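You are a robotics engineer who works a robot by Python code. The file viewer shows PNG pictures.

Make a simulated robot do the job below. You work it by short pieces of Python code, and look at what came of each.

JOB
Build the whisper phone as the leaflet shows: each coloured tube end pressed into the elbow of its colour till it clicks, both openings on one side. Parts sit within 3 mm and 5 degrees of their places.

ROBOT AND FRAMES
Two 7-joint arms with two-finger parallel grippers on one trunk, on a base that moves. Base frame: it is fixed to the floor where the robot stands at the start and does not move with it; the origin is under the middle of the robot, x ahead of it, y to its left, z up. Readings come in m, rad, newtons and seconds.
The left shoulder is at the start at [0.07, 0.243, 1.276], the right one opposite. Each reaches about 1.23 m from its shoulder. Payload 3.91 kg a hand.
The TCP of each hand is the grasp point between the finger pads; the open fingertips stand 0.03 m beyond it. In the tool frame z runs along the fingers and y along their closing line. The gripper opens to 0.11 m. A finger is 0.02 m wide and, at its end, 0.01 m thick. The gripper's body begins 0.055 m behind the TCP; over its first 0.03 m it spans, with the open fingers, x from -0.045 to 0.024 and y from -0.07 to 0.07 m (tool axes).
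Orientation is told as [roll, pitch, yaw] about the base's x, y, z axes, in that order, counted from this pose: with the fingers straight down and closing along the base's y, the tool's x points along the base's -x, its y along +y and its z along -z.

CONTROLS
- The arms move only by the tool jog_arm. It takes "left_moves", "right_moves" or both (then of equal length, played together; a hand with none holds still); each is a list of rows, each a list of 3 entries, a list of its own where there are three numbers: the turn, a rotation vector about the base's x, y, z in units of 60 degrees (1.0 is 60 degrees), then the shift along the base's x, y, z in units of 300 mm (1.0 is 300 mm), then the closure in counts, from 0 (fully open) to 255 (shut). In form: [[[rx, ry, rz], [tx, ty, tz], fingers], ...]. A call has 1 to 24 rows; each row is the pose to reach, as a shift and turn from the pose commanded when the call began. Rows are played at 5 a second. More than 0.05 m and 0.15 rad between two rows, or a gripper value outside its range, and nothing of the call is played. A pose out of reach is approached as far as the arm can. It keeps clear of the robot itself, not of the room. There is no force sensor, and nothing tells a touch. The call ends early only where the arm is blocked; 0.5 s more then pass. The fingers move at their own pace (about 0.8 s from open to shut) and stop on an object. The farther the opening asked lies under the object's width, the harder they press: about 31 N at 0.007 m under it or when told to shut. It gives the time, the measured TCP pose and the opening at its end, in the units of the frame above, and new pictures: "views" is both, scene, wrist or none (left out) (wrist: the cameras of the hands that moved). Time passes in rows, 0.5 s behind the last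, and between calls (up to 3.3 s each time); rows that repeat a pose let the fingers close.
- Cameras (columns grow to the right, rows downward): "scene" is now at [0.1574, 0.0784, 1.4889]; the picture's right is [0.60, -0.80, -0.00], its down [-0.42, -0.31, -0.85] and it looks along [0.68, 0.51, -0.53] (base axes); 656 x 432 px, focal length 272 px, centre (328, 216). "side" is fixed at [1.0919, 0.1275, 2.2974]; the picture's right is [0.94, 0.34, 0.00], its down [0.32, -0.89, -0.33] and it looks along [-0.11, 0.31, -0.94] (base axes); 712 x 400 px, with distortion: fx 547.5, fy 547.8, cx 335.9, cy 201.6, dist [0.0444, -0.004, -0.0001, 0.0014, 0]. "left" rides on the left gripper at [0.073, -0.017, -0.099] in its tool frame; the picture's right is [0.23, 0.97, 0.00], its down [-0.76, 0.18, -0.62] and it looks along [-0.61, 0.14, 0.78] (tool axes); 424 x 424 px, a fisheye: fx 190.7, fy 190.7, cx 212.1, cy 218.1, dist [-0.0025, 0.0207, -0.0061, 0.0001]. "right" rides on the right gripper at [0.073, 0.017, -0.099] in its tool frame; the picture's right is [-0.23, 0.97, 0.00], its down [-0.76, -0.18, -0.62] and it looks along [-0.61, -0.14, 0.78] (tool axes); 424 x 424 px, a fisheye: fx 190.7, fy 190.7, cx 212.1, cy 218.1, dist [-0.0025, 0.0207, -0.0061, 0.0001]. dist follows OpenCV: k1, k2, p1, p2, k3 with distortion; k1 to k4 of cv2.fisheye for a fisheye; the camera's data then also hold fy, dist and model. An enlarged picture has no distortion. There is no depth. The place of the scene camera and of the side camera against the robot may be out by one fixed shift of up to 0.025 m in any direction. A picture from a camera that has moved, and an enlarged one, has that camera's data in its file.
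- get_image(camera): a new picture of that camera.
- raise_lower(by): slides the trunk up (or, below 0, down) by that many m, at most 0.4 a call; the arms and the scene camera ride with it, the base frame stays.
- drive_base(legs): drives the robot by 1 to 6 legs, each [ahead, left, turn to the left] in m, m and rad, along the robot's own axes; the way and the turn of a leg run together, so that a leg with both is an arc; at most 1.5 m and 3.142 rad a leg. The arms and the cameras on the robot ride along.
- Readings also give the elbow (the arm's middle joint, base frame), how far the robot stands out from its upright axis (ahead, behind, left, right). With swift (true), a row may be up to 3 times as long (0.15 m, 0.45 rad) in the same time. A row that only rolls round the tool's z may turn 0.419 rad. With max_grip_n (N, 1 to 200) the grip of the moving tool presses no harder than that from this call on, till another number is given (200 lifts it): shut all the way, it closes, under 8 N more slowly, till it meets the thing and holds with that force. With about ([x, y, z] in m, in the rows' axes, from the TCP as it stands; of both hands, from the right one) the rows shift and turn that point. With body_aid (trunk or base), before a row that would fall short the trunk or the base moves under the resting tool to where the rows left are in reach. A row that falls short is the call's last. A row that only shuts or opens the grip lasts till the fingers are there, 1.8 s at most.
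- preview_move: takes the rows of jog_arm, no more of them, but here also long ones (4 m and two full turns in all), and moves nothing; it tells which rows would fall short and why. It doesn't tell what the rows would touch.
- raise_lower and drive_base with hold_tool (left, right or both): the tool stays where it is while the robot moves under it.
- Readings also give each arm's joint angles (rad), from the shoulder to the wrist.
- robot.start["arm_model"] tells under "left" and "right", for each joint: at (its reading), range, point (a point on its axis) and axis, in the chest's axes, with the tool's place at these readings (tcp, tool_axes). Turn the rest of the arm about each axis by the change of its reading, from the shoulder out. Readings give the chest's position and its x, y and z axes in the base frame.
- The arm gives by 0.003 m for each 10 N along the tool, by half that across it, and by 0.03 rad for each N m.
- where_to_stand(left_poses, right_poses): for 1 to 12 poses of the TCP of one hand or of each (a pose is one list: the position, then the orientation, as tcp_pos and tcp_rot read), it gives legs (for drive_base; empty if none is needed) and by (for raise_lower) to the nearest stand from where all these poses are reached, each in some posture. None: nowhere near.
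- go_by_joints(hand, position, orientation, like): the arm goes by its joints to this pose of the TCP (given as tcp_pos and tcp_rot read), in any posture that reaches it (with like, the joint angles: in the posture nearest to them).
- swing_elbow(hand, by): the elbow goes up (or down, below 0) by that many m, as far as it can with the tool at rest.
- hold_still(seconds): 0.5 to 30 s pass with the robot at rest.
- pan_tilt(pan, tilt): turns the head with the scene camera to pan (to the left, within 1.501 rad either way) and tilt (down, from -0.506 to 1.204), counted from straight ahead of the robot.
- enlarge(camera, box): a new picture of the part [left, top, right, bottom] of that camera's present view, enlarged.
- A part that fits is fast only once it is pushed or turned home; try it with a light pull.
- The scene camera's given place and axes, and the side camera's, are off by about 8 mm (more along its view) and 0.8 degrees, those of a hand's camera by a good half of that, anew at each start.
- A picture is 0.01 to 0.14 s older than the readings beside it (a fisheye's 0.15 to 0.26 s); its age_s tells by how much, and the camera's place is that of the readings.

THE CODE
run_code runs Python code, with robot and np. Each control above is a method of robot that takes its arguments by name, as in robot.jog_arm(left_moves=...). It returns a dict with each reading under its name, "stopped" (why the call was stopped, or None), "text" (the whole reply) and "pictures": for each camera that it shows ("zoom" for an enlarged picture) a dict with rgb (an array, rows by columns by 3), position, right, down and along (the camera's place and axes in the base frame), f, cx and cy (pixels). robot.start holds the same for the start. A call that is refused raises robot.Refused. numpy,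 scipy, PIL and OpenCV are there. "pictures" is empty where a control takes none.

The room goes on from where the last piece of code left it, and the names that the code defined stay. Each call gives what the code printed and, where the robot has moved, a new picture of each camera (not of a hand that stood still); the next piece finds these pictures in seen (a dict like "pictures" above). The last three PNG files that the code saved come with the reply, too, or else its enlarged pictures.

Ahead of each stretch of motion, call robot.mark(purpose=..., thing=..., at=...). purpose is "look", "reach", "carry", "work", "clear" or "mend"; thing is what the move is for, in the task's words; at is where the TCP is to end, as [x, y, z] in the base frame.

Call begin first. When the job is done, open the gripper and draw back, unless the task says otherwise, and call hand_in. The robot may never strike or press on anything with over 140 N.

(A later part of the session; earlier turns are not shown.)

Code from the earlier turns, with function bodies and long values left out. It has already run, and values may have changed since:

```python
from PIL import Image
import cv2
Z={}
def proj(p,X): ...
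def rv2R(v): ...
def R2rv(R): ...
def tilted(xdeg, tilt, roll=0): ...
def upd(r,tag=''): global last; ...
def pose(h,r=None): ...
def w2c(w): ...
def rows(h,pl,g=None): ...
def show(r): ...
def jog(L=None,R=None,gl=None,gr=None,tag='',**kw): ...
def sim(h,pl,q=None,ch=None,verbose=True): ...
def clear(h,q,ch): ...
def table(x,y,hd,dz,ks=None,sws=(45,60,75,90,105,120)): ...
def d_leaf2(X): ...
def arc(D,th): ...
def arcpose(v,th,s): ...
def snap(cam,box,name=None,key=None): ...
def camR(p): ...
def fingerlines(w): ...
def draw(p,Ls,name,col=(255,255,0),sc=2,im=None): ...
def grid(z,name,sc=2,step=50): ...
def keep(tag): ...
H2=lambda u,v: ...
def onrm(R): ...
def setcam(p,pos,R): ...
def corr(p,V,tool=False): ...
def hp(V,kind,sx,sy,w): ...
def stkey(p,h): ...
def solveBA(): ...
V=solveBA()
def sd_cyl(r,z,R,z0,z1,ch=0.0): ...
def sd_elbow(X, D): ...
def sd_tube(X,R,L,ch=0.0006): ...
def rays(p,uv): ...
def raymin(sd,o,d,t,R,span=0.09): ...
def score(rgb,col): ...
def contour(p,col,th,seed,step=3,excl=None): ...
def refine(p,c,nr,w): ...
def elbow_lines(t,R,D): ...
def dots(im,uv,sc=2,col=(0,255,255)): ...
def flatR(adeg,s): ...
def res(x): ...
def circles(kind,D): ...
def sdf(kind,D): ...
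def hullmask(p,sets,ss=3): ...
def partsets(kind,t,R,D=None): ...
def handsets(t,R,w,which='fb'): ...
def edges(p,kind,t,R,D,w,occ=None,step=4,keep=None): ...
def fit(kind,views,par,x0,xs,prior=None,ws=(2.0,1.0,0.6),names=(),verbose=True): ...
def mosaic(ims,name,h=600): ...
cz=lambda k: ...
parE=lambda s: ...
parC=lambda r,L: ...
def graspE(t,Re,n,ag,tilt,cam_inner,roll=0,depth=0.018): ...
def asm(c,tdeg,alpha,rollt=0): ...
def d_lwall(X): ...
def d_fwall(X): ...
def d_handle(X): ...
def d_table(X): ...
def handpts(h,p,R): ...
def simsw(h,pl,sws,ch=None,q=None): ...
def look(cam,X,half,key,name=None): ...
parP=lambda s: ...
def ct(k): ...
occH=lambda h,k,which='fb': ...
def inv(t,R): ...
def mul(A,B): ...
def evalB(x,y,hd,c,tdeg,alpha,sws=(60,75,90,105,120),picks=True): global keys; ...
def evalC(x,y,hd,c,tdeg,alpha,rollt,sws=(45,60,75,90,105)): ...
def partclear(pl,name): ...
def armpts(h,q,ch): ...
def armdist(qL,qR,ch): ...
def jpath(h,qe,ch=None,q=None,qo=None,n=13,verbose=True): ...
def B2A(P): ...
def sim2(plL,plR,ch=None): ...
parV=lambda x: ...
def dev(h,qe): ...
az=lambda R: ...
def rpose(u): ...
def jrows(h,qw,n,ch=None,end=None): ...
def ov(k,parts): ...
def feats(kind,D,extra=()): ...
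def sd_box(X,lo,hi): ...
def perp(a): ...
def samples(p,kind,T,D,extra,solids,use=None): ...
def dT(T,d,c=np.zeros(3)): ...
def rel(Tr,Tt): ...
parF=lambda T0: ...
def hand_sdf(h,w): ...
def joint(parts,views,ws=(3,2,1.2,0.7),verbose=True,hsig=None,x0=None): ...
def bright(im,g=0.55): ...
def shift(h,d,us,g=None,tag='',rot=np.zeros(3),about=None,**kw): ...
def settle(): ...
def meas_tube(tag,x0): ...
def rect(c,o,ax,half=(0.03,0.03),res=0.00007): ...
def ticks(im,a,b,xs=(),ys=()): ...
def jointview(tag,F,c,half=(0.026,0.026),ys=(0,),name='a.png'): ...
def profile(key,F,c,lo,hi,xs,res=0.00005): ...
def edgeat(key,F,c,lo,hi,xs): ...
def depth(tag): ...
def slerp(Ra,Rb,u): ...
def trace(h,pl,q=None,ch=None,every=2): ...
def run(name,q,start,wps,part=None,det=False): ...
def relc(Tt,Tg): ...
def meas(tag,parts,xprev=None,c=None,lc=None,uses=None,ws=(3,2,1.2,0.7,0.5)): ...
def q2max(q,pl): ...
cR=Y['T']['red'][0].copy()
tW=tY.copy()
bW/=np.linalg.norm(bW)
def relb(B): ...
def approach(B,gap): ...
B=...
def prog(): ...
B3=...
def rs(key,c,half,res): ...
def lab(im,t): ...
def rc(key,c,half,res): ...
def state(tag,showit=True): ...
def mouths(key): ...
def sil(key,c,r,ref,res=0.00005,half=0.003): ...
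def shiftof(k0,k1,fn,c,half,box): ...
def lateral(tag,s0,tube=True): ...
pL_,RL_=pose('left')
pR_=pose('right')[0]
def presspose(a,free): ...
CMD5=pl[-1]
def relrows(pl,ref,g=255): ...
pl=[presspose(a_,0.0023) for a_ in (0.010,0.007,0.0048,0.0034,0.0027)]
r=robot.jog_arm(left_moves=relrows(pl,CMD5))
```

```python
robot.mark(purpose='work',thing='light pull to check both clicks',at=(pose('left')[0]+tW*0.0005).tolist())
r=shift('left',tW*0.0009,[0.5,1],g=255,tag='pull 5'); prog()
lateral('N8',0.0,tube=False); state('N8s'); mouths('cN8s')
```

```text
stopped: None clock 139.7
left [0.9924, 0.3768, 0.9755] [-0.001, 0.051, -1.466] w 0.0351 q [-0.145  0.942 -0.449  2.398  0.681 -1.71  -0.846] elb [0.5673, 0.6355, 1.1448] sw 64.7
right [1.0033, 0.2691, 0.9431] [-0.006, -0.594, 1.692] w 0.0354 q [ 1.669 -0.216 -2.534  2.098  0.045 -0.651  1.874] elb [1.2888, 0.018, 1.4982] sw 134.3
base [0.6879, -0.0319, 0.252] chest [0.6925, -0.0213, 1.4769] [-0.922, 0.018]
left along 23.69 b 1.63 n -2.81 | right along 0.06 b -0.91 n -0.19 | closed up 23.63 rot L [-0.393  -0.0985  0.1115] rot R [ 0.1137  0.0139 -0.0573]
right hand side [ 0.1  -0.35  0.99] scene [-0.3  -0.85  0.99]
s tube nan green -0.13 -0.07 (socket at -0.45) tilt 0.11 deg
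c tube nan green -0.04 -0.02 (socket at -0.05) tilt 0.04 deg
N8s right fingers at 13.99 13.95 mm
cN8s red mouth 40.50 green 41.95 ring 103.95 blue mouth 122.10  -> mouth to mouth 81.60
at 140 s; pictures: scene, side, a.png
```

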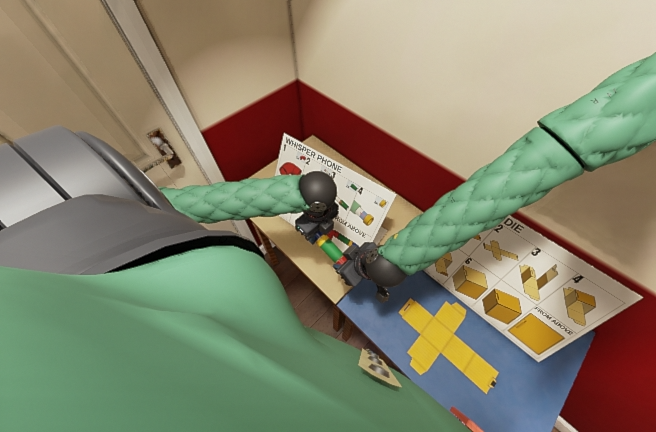

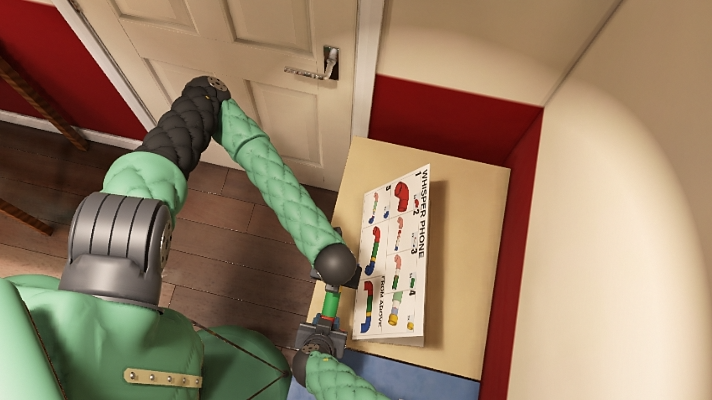

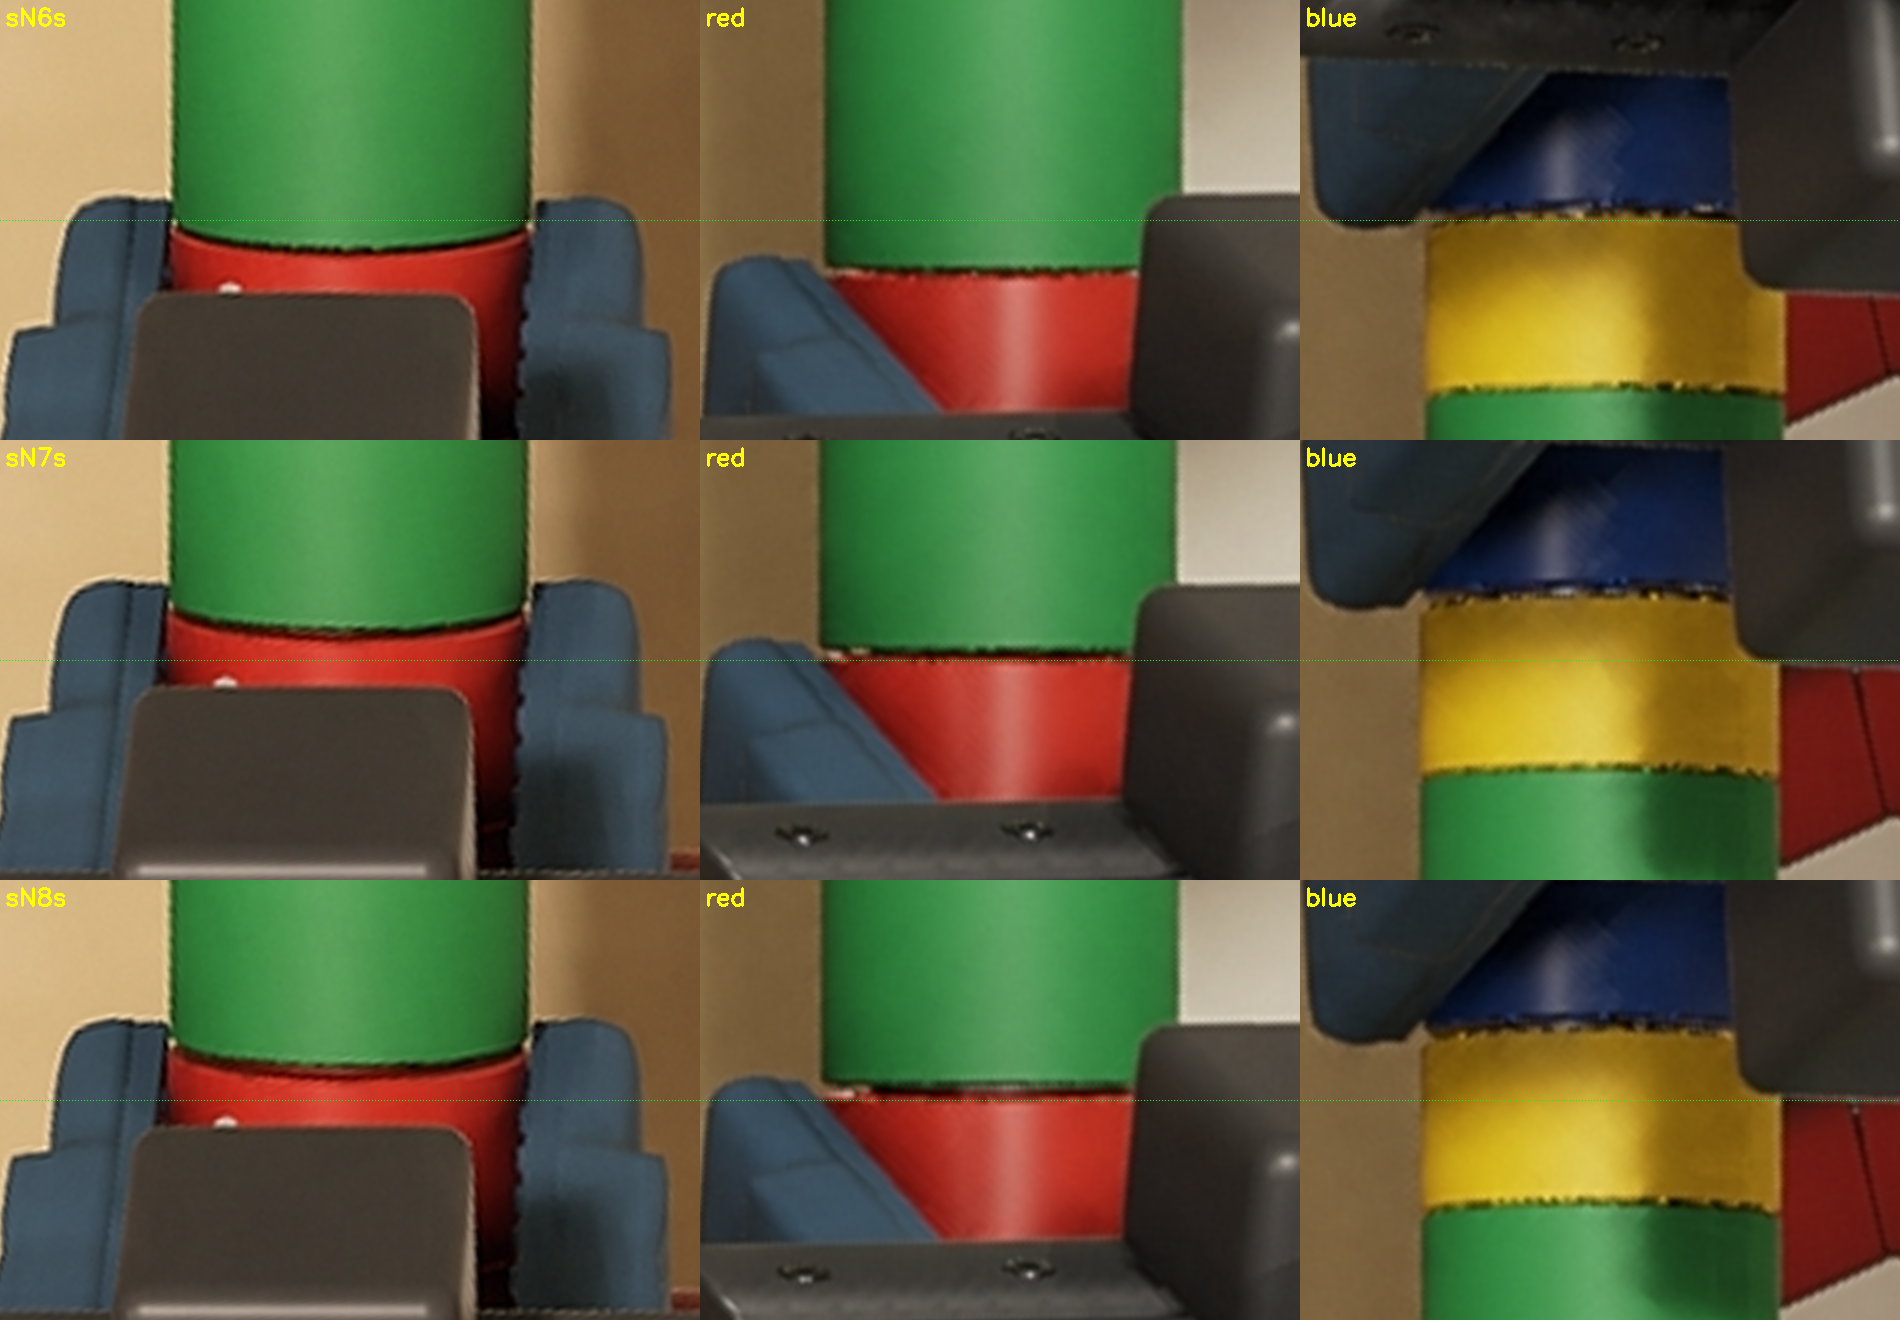

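```python
robot.mark(purpose='mend',thing='red tube end drawn out for a fresh click',at=(pose('left')[0]+tW*0.0212).tolist())
r=shift('left',tW*0.0212,[0.12,0.32,0.55,0.76,0.92,1],g=255,tag='draw out 2'); prog()
lateral('P1',0.022); state('P1s',False)
print(mouths.__name__)
s_,p_=profile('cP1s',B,cR,0.03,0.05,[(x,0.0125) for x in np.linspace(-0.008,0.0,9)],res=0.0002)
print(' '.join('%.1f:%d,%d'%(s_[i]*1e3,*p_[i][:2]) for i in range(40,80,2)))
```

```text
stopped: None clock 141.3
left [0.9899, 0.398, 0.9817] [-0.001, 0.051, -1.466] w 0.0351 q [-0.168  0.988 -0.407  2.396  0.719 -1.679 -0.857] elb [0.562, 0.6511, 1.165] sw 68.3
right [1.0032, 0.2691, 0.943] [-0.006, -0.594, 1.692] w 0.0354 q [ 1.669 -0.216 -2.534  2.1    0.045 -0.651  1.874] elb [1.2856, 0.0207, 1.4965] sw 134.3
base [0.6879, -0.0319, 0.252] chest [0.6925, -0.021, 1.4769] [-0.922, 0.018]
left along 1.47 b 1.55 n -3.11 | right along 0.08 b -1.01 n -0.29 | closed up 1.39 rot L [-0.393  -0.0985  0.1115] rot R [ 0.1137  0.0139 -0.0573]
right hand side [ 0.15 -0.35  0.99] scene [-0.3  -0.6   0.99]
s tube -0.04 green -0.00 0.04 (socket at -0.40) tilt 0.09 deg
c tube 0.36 green 0.08 0.20 (socket at -0.05) tilt 0.25 deg
offset b,n [0.37 0.17]
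P1s right fingers at 13.97 13.93 mm
mouths
38.0:188,64 38.4:189,64 38.8:189,64 39.2:191,64 39.6:188,63 40.0:172,59 40.4:130,43 40.8:95,41 41.2:124,91 41.6:138,113 42.0:139,111 42.4:146,102 42.8:133,64 43.2:126,31 43.6:140,28 44.0:152,30 44.4:159,32 44.8:163,33 45.2:166,34 45.6:168,35
at 141 s; pictures: scene, left, side, a.png
```

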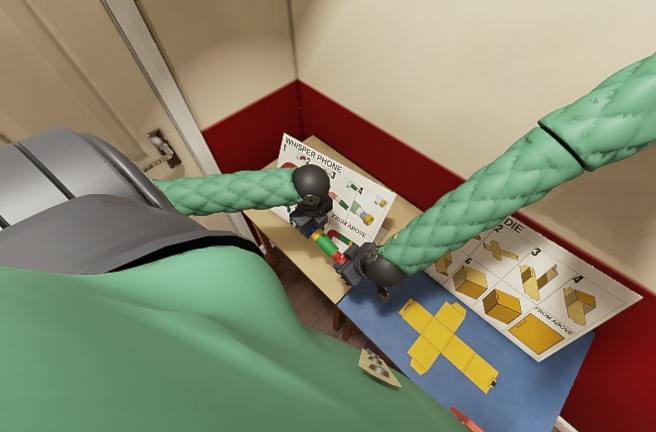

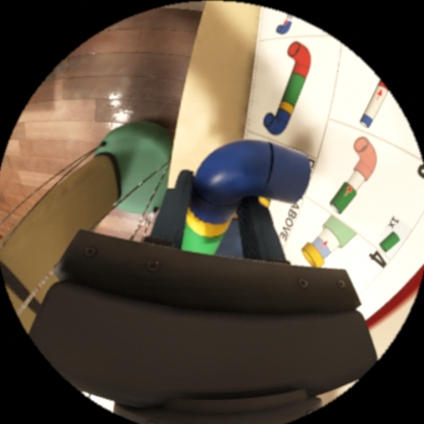

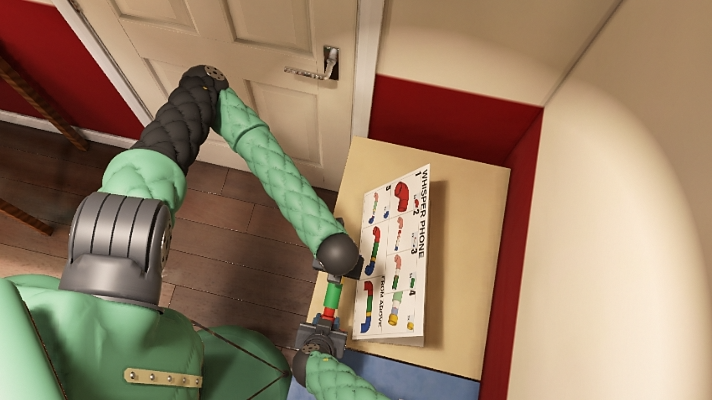

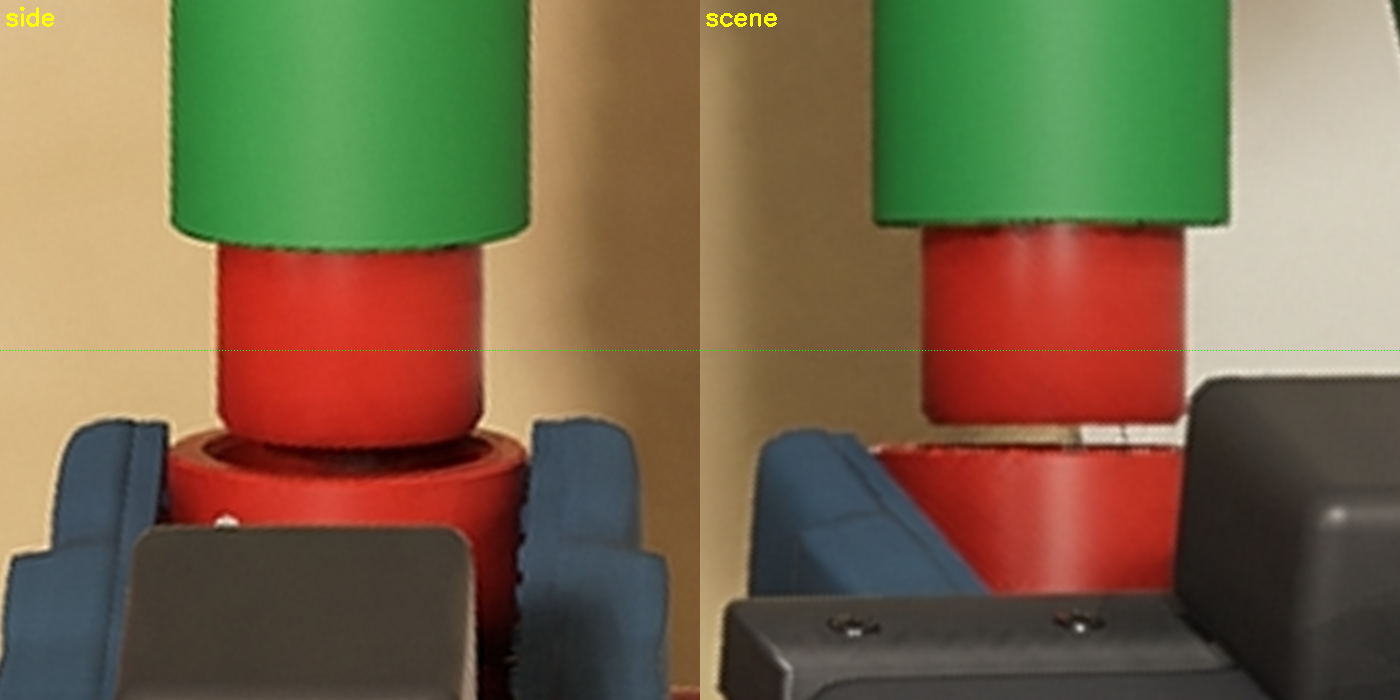

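```python
pL_,RL_=pose('left');pR_=pose('right')[0];FREE=0.0219
pl=[presspose(a_,FREE) for a_ in (0.002,0.005,0.009,0.013,0.017,0.0205,0.024,0.0275,0.031)]
pl=[(p_-bW*0.0003,R_) for p_,R_ in pl]
robot.mark(purpose='work',thing='red tube end into the red elbow, till it clicks',at=(pL_-tW*0.026).tolist())
r=jog(L=pl,gl=255,tag='press 6'); prog()
CMD5=pl[-1]
lateral('P2',0.0,tube=False); state('P2s'); mouths('cP2s')
```

```text
stopped: None clock 143.4
left [0.9928, 0.3713, 0.9732] [-0.003, 0.054, -1.466] w 0.0351 q [-0.14   0.929 -0.459  2.398  0.665 -1.721 -0.841] elb [0.5706, 0.6315, 1.1398] sw 63.7
right [1.0054, 0.2641, 0.941] [-0.003, -0.579, 1.69] w 0.0354 q [ 1.674 -0.22  -2.541  2.101  0.056 -0.648  1.874] elb [1.2901, 0.0209, 1.5026] sw 135.0
base [0.6879, -0.0319, 0.252] chest [0.6925, -0.0214, 1.4773] [-0.922, 0.018]
left along 29.64 b 1.40 n -3.39 | right along 5.65 b 0.61 n -0.68 | closed up 23.99 rot L [-0.2339  0.0332  0.1178] rot R [-0.7567  0.0525 -0.0769]
right hand side [0.2  4.65 0.99] scene [-0.4   4.35  0.99]
s tube nan green -0.37 -0.40 (socket at -0.35) tilt -0.05 deg
c tube nan green -0.42 -0.46 (socket at -0.15) tilt -0.07 deg
P2s right fingers at 19.04 19.07 mm
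cP2s red mouth 35.65 green 36.25 ring 97.90 blue mouth 116.20  -> mouth to mouth 80.55
at 143 s; pictures: scene, right, left, side, a.png
```

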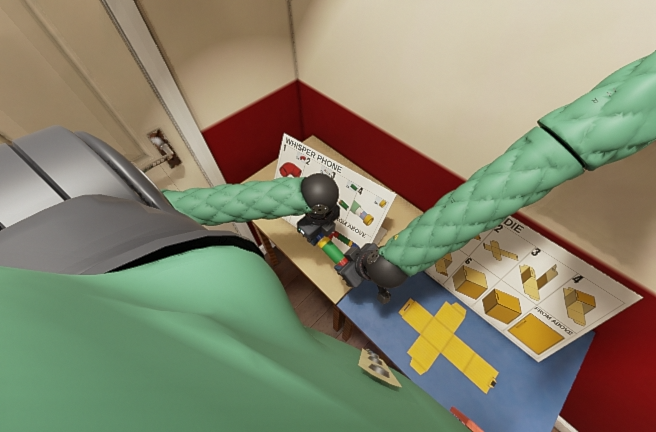

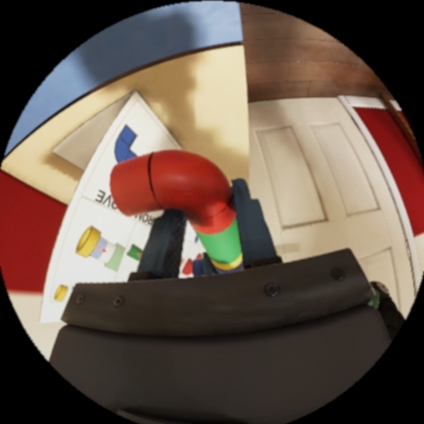

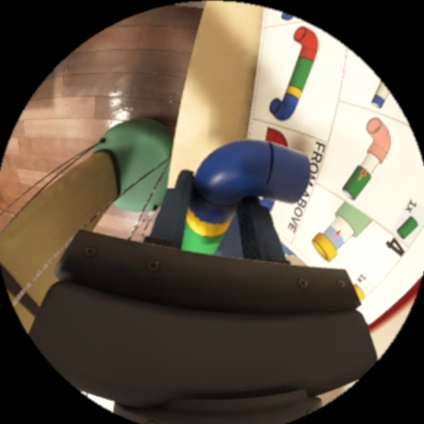

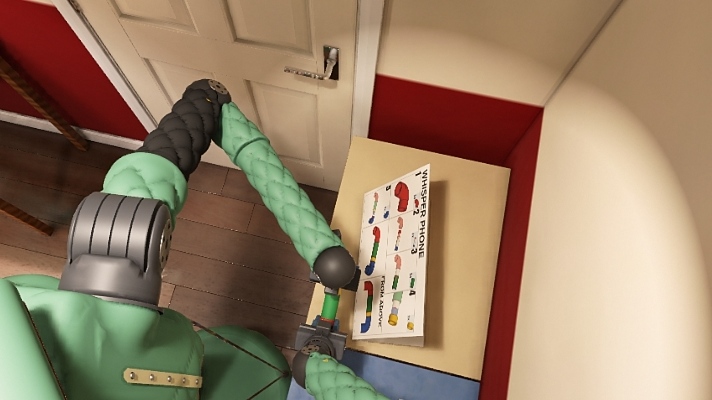

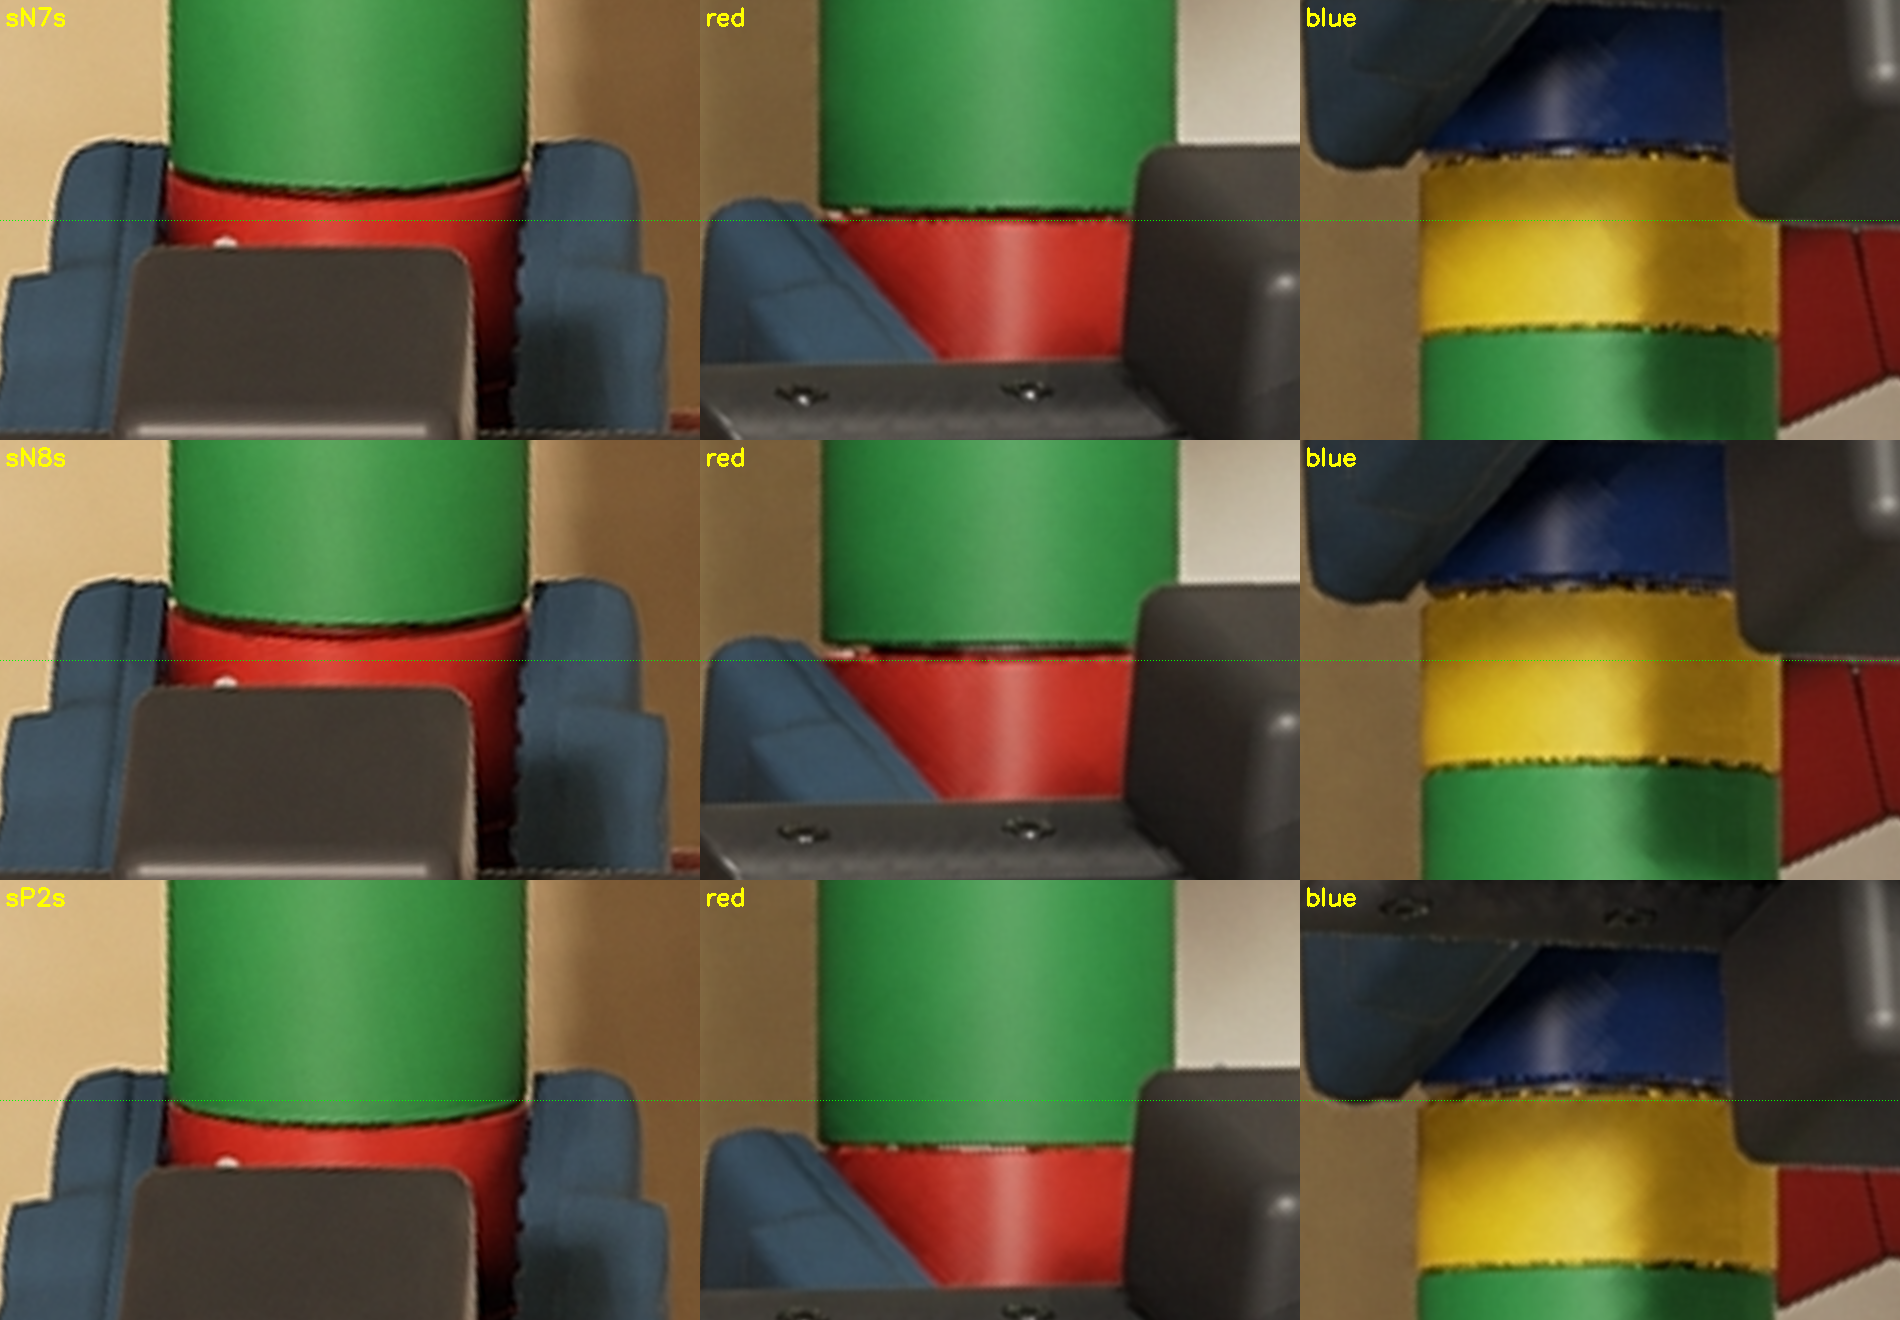

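```python
pl=[presspose(a_,FREE) for a_ in (0.0285,0.026,0.0242,0.023,0.0224)]
pl=[(p_-bW*0.0003,R_) for p_,R_ in pl]
robot.mark(purpose='work',thing='ease off the press',at=(pose('left')[0]+tW*0.0045).tolist())
r=robot.jog_arm(left_moves=relrows(pl,CMD5)); upd(r,'ease 2'); show(r); prog()
lateral('P3',0.0,tube=False); state('P3s'); mouths('cP3s')
```

```text
stopped: None clock 144.5
left [0.9912, 0.3766, 0.9749] [-0.003, 0.053, -1.465] w 0.0351 q [-0.145  0.941 -0.45   2.398  0.677 -1.712 -0.843] elb [0.5688, 0.6331, 1.1467] sw 64.7
right [1.0049, 0.2702, 0.9428] [-0.004, -0.591, 1.694] w 0.0354 q [ 1.669 -0.218 -2.534  2.098  0.047 -0.651  1.874] elb [1.2865, 0.0204, 1.5005] sw 134.3
base [0.6879, -0.0319, 0.252] chest [0.6926, -0.0213, 1.4773] [-0.922, 0.018]
left along 23.93 b 0.41 n -3.36 | right along -0.72 b 0.81 n -0.75 | closed up 24.66 rot L [-0.2909  0.0271  0.1751] rot R [-0.0685  0.0874  0.1212]
right hand side [0.15 0.05 1.  ] scene [-0.5  -0.4   0.99]
s tube nan green -0.48 -0.47 (socket at -0.40) tilt 0.04 deg
c tube nan green -0.54 -0.54 (socket at -0.25) tilt 0.01 deg
P3s right fingers at 14.36 14.34 mm
cP3s red mouth 39.95 green 40.90 ring 102.75 blue mouth 121.25  -> mouth to mouth 81.30
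at 145 s; pictures: scene, right, left, side, a.png
```

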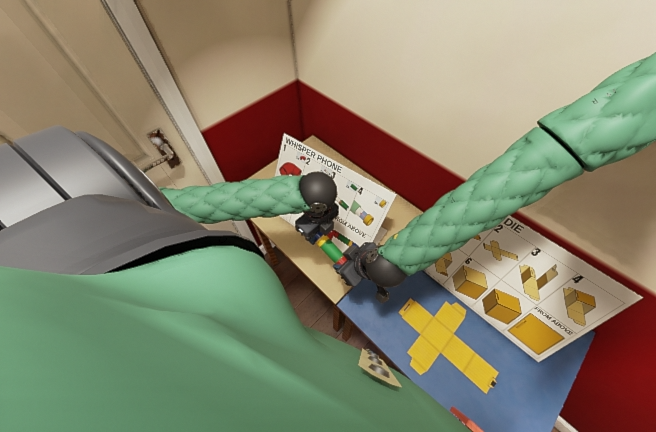

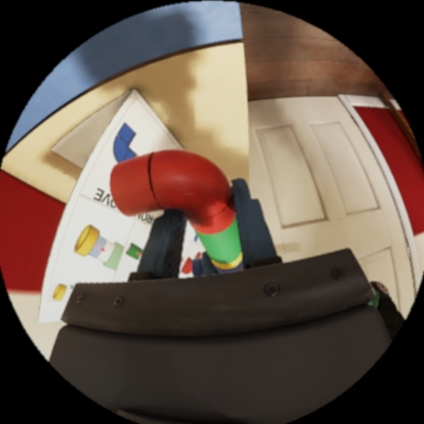

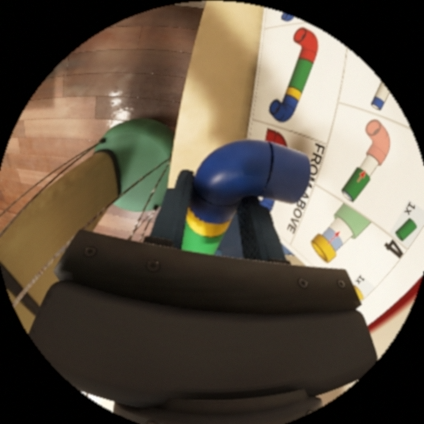

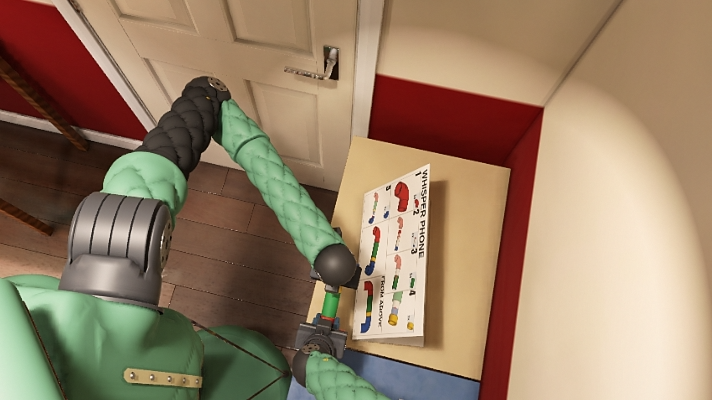

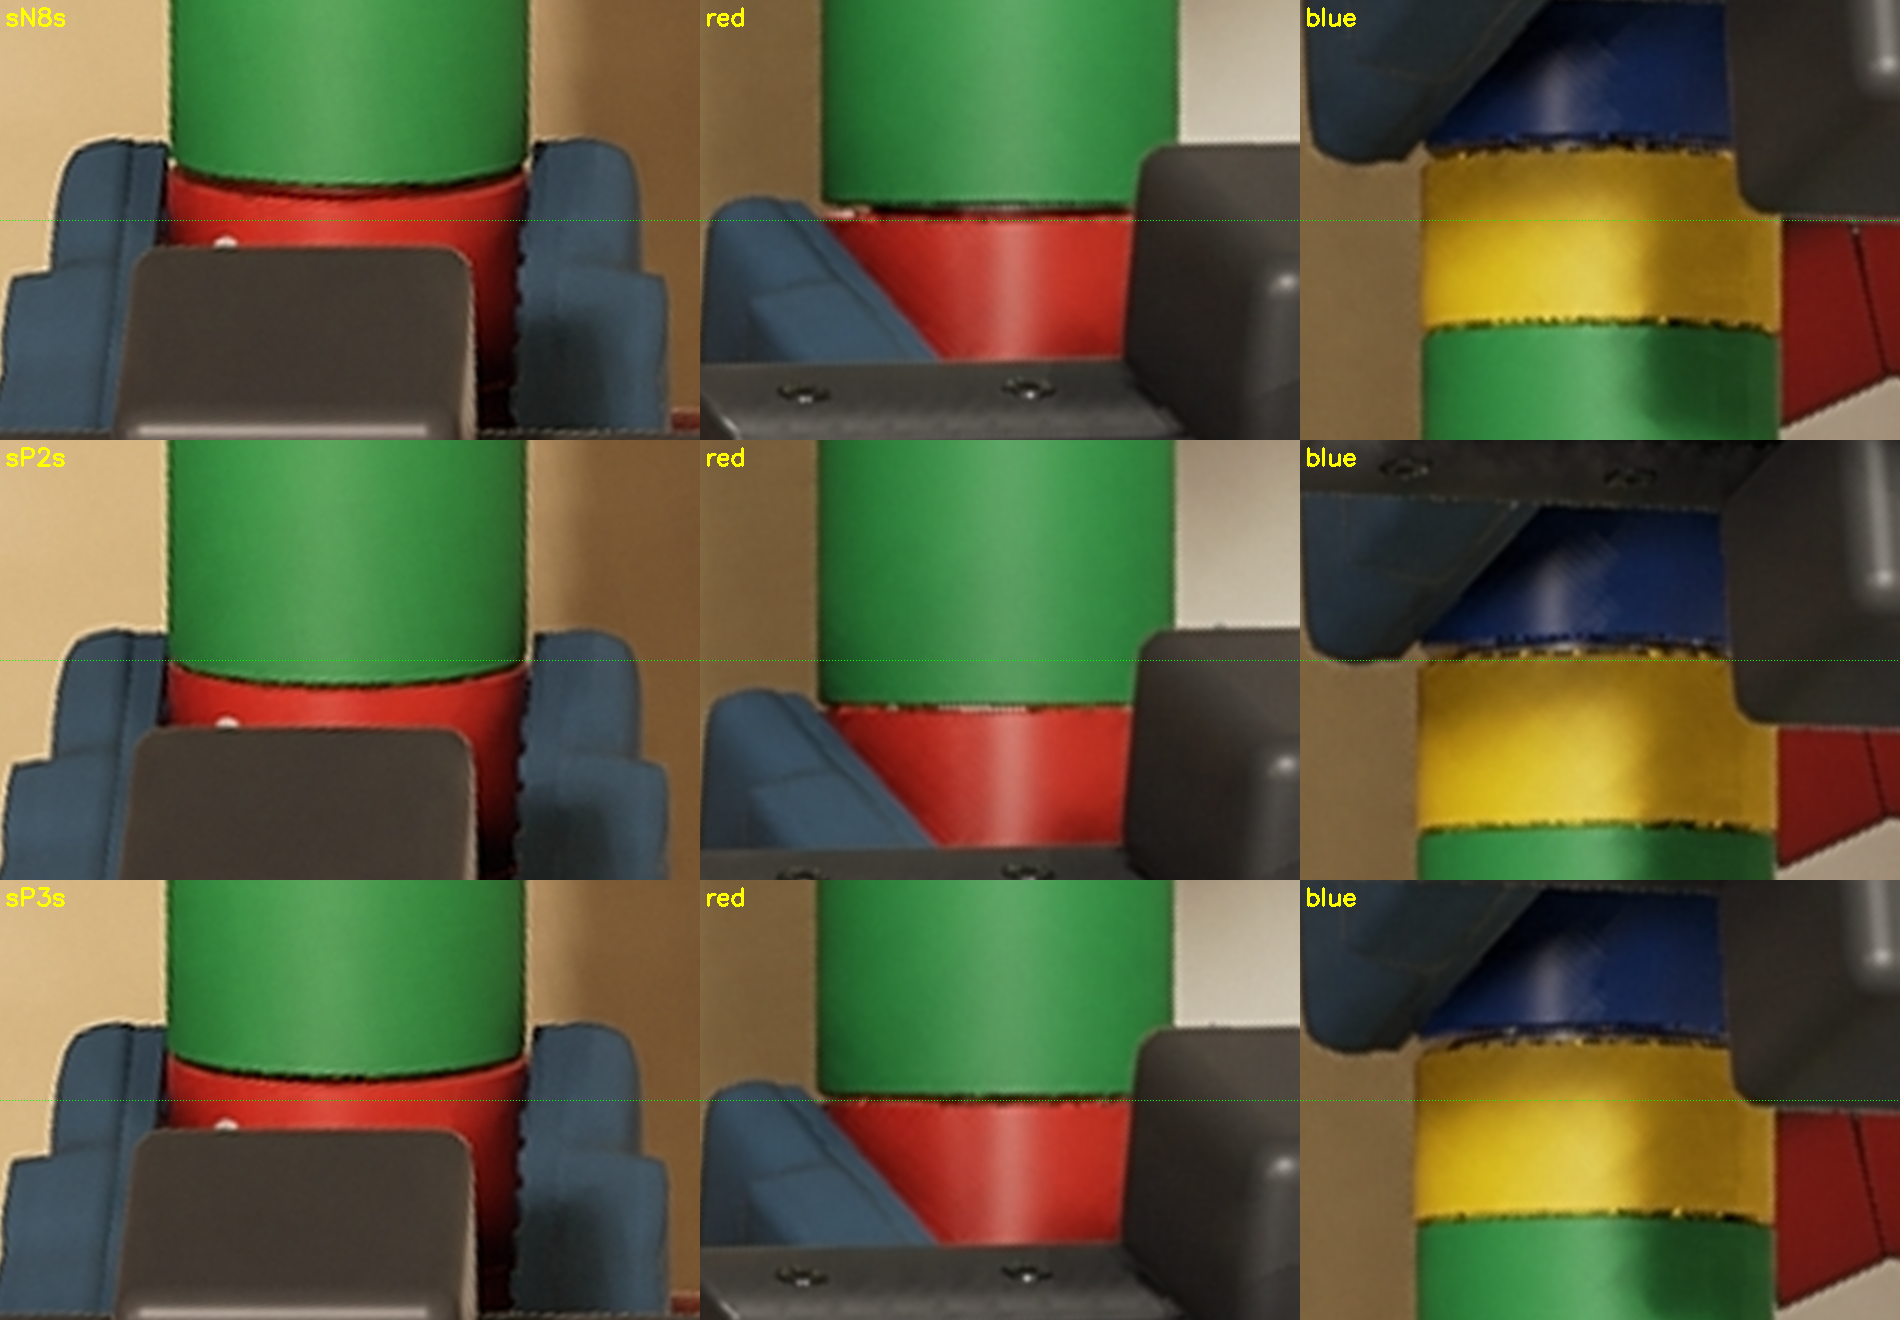

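```python
robot.mark(purpose='work',thing='light pull to check both clicks',at=(pose('left')[0]+tW*0.0008).tolist())
r=shift('left',tW*0.0015,[0.45,0.8,1],g=255,tag='pull 6'); prog()
lateral('P4',0.0,tube=False); state('P4s'); mouths('cP4s')
```

```text
stopped: None clock 145.3
left [0.9917, 0.3778, 0.9749] [-0.003, 0.053, -1.465] w 0.0351 q [-0.145  0.944 -0.449  2.398  0.681 -1.712 -0.845] elb [0.5706, 0.6356, 1.145] sw 64.9
right [1.0049, 0.2703, 0.9428] [-0.004, -0.593, 1.694] w 0.0354 q [ 1.669 -0.216 -2.534  2.098  0.045 -0.651  1.874] elb [1.2865, 0.0204, 1.5005] sw 134.3
base [0.6879, -0.0319, 0.252] chest [0.6925, -0.0212, 1.4773] [-0.922, 0.018]
left along 22.85 b 1.04 n -3.69 | right along -0.82 b 0.82 n -0.78 | closed up 23.67 rot L [-0.2909  0.0271  0.1751] rot R [0.0452 0.1014 0.1213]
right hand side [ 0.15 -0.1   0.99] scene [-0.45 -0.45  0.99]
s tube nan green -0.35 -0.33 (socket at -0.40) tilt 0.04 deg
c tube nan green -0.39 -0.38 (socket at -0.20) tilt 0.02 deg
P4s right fingers at 14.25 14.24 mm
cP4s red mouth 40.05 green 42.25 ring 104.05 blue mouth 122.30  -> mouth to mouth 82.25
at 145 s; pictures: scene, side, a.png
```

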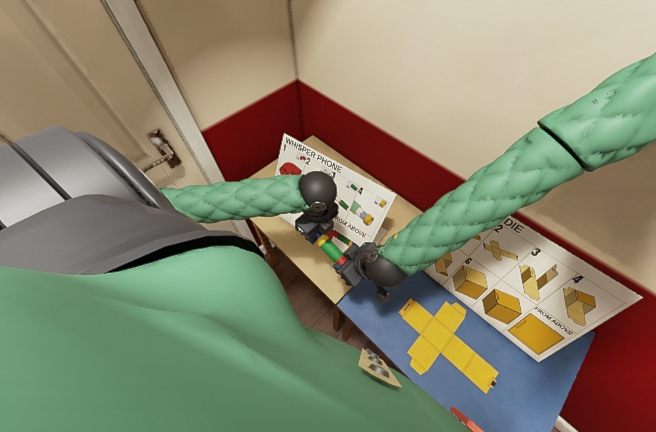

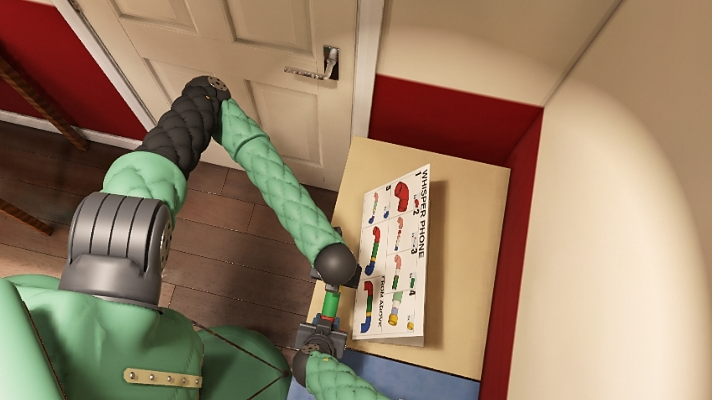

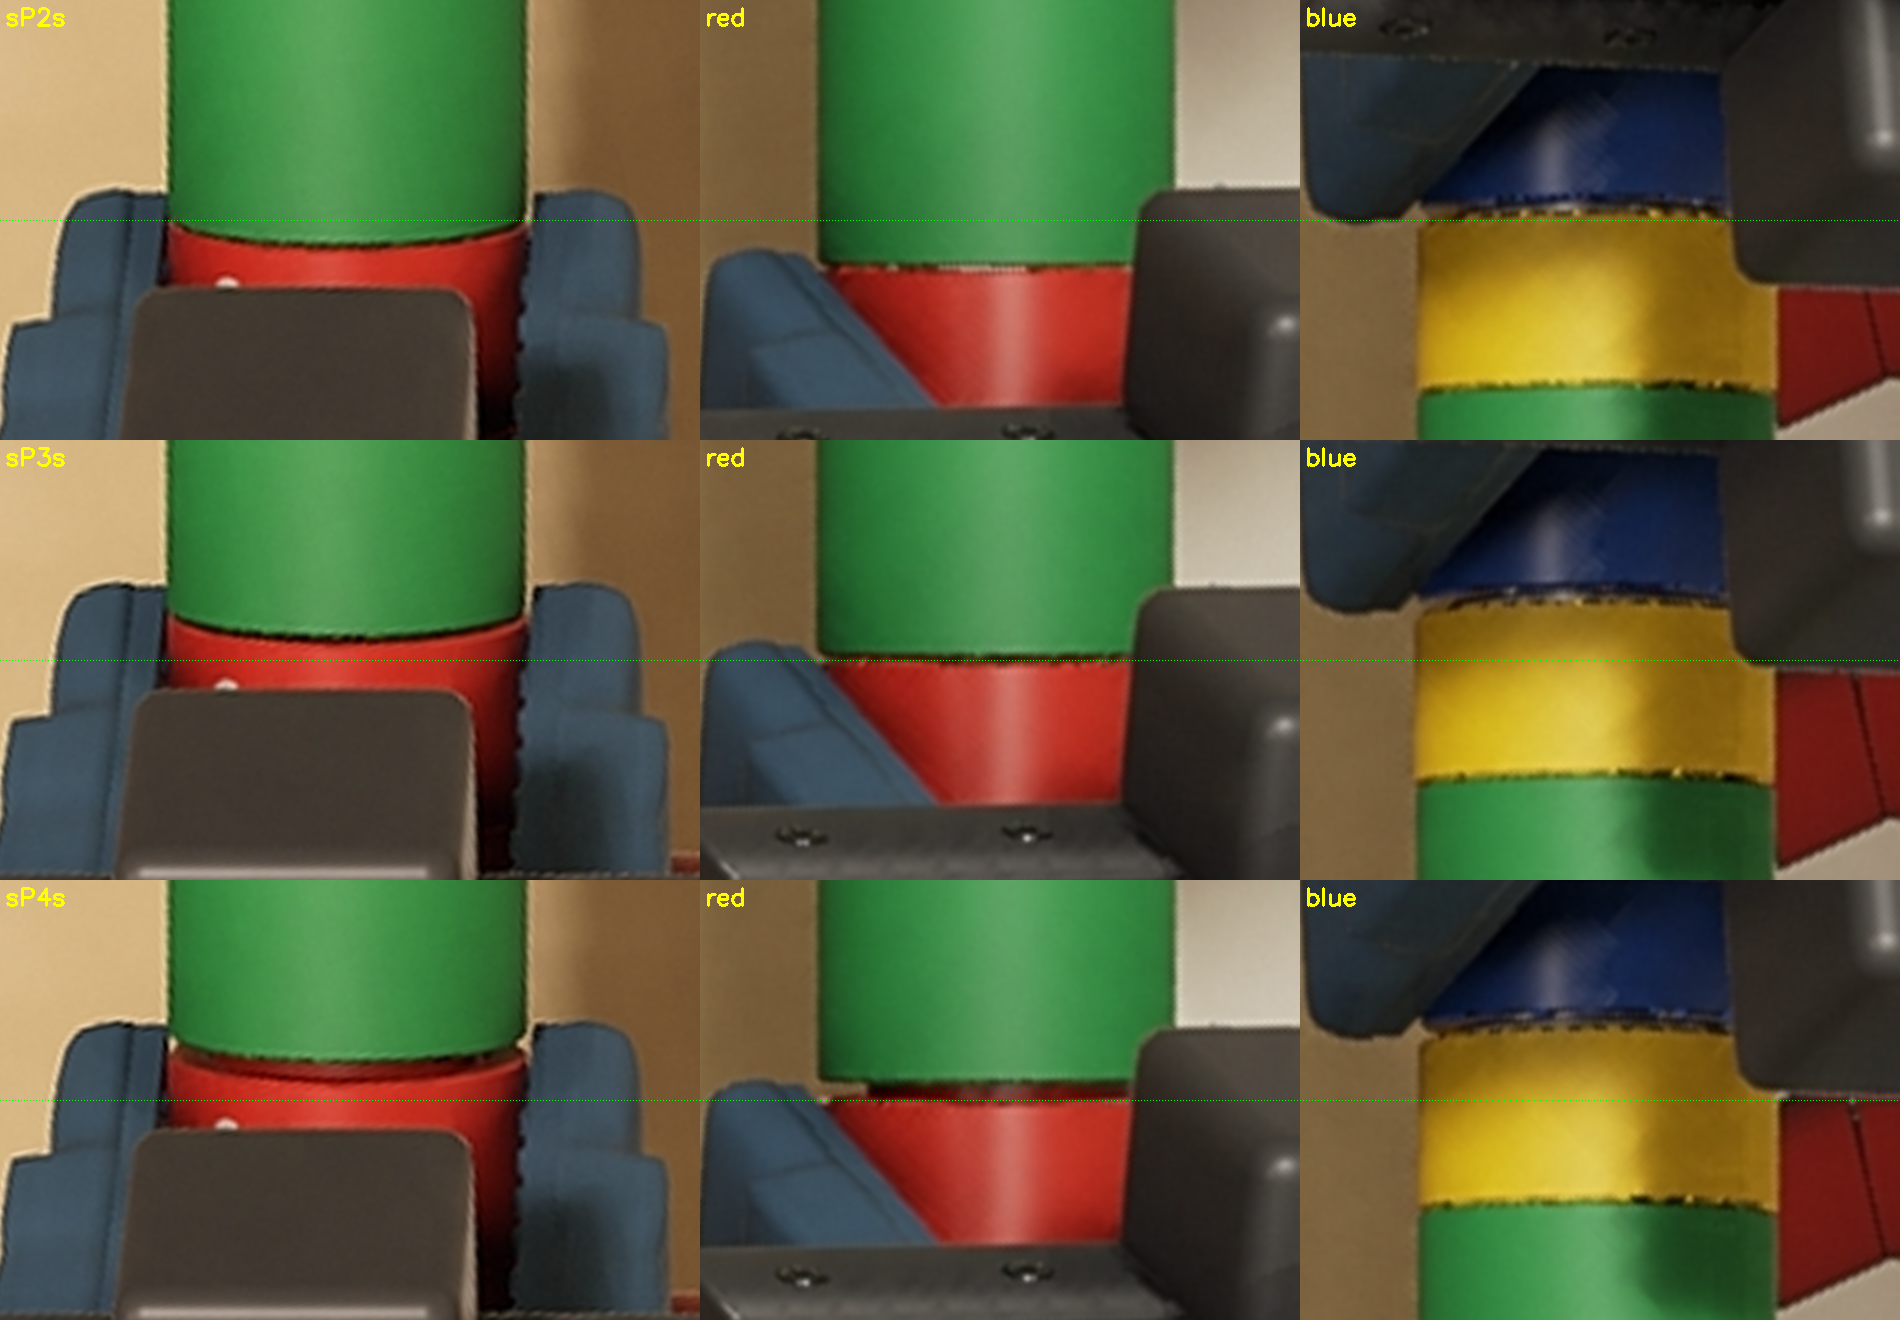

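```python
def handview(key,cam,c,half,res=0.00008,up=None):
    """stored hand-camera picture laid on a plane fixed to that hand"""
    z=Z[key];b=corr(z,V,True);cc=setcam(b,b['position'],camR(b))
    Tin=B['In']['red'] if cam=='right' else B3['In']['blue']
    a=np.arange(half[0],half[1],res);bb=np.arange(half[2],half[3],res);A,Bq=np.meshgrid(a,bb)
    X=Tin[0]+Bq.reshape(-1,1)*Tin[1][:,0]+A.reshape(-1,1)*Tin[1][:,1]
    uv=proj(cc,X).reshape(*A.shape,2).astype(np.float32)
    return cv2.remap(z['rgb'],uv[...,0],uv[...,1],cv2.INTER_CUBIC)
print([k for k in Z if k[0] in 'rl' and k[1] in 'TGYBN'])
def cmp(k0,k1,cam):
    A=handview(k0,cam,None,(-0.035,0.06,-0.035,0.16),0.0002);Bm=handview(k1,cam,None,(-0.035,0.06,-0.035,0.16),0.0002)
    g=lambda x:cv2.cvtColor(x,cv2.COLOR_RGB2GRAY)
    return np.hstack([lab(A,k0),lab(Bm,k1),lab(np.clip(128+2*(Bm.astype(int)-A.astype(int)),0,255),'diff')])
Image.fromarray(cmp('rB2','rB3','right')).save('a.png')
Image.fromarray(cmp('lN1','lB5','left')).save('b.png')
Image.fromarray(cmp('rT1','rG1','right')).save('c.png')
```

```text
['lT1', 'rT1', 'lG1', 'rG1', 'lG2', 'rG2', 'lY1', 'rY1', 'lB1', 'rB1', 'lB2', 'rB2', 'lB3', 'rB3', 'lB4', 'rB4', 'lB5', 'rB5', 'lN1', 'rN1']
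at 145 s; pictures: a.png, b.png, c.png
```

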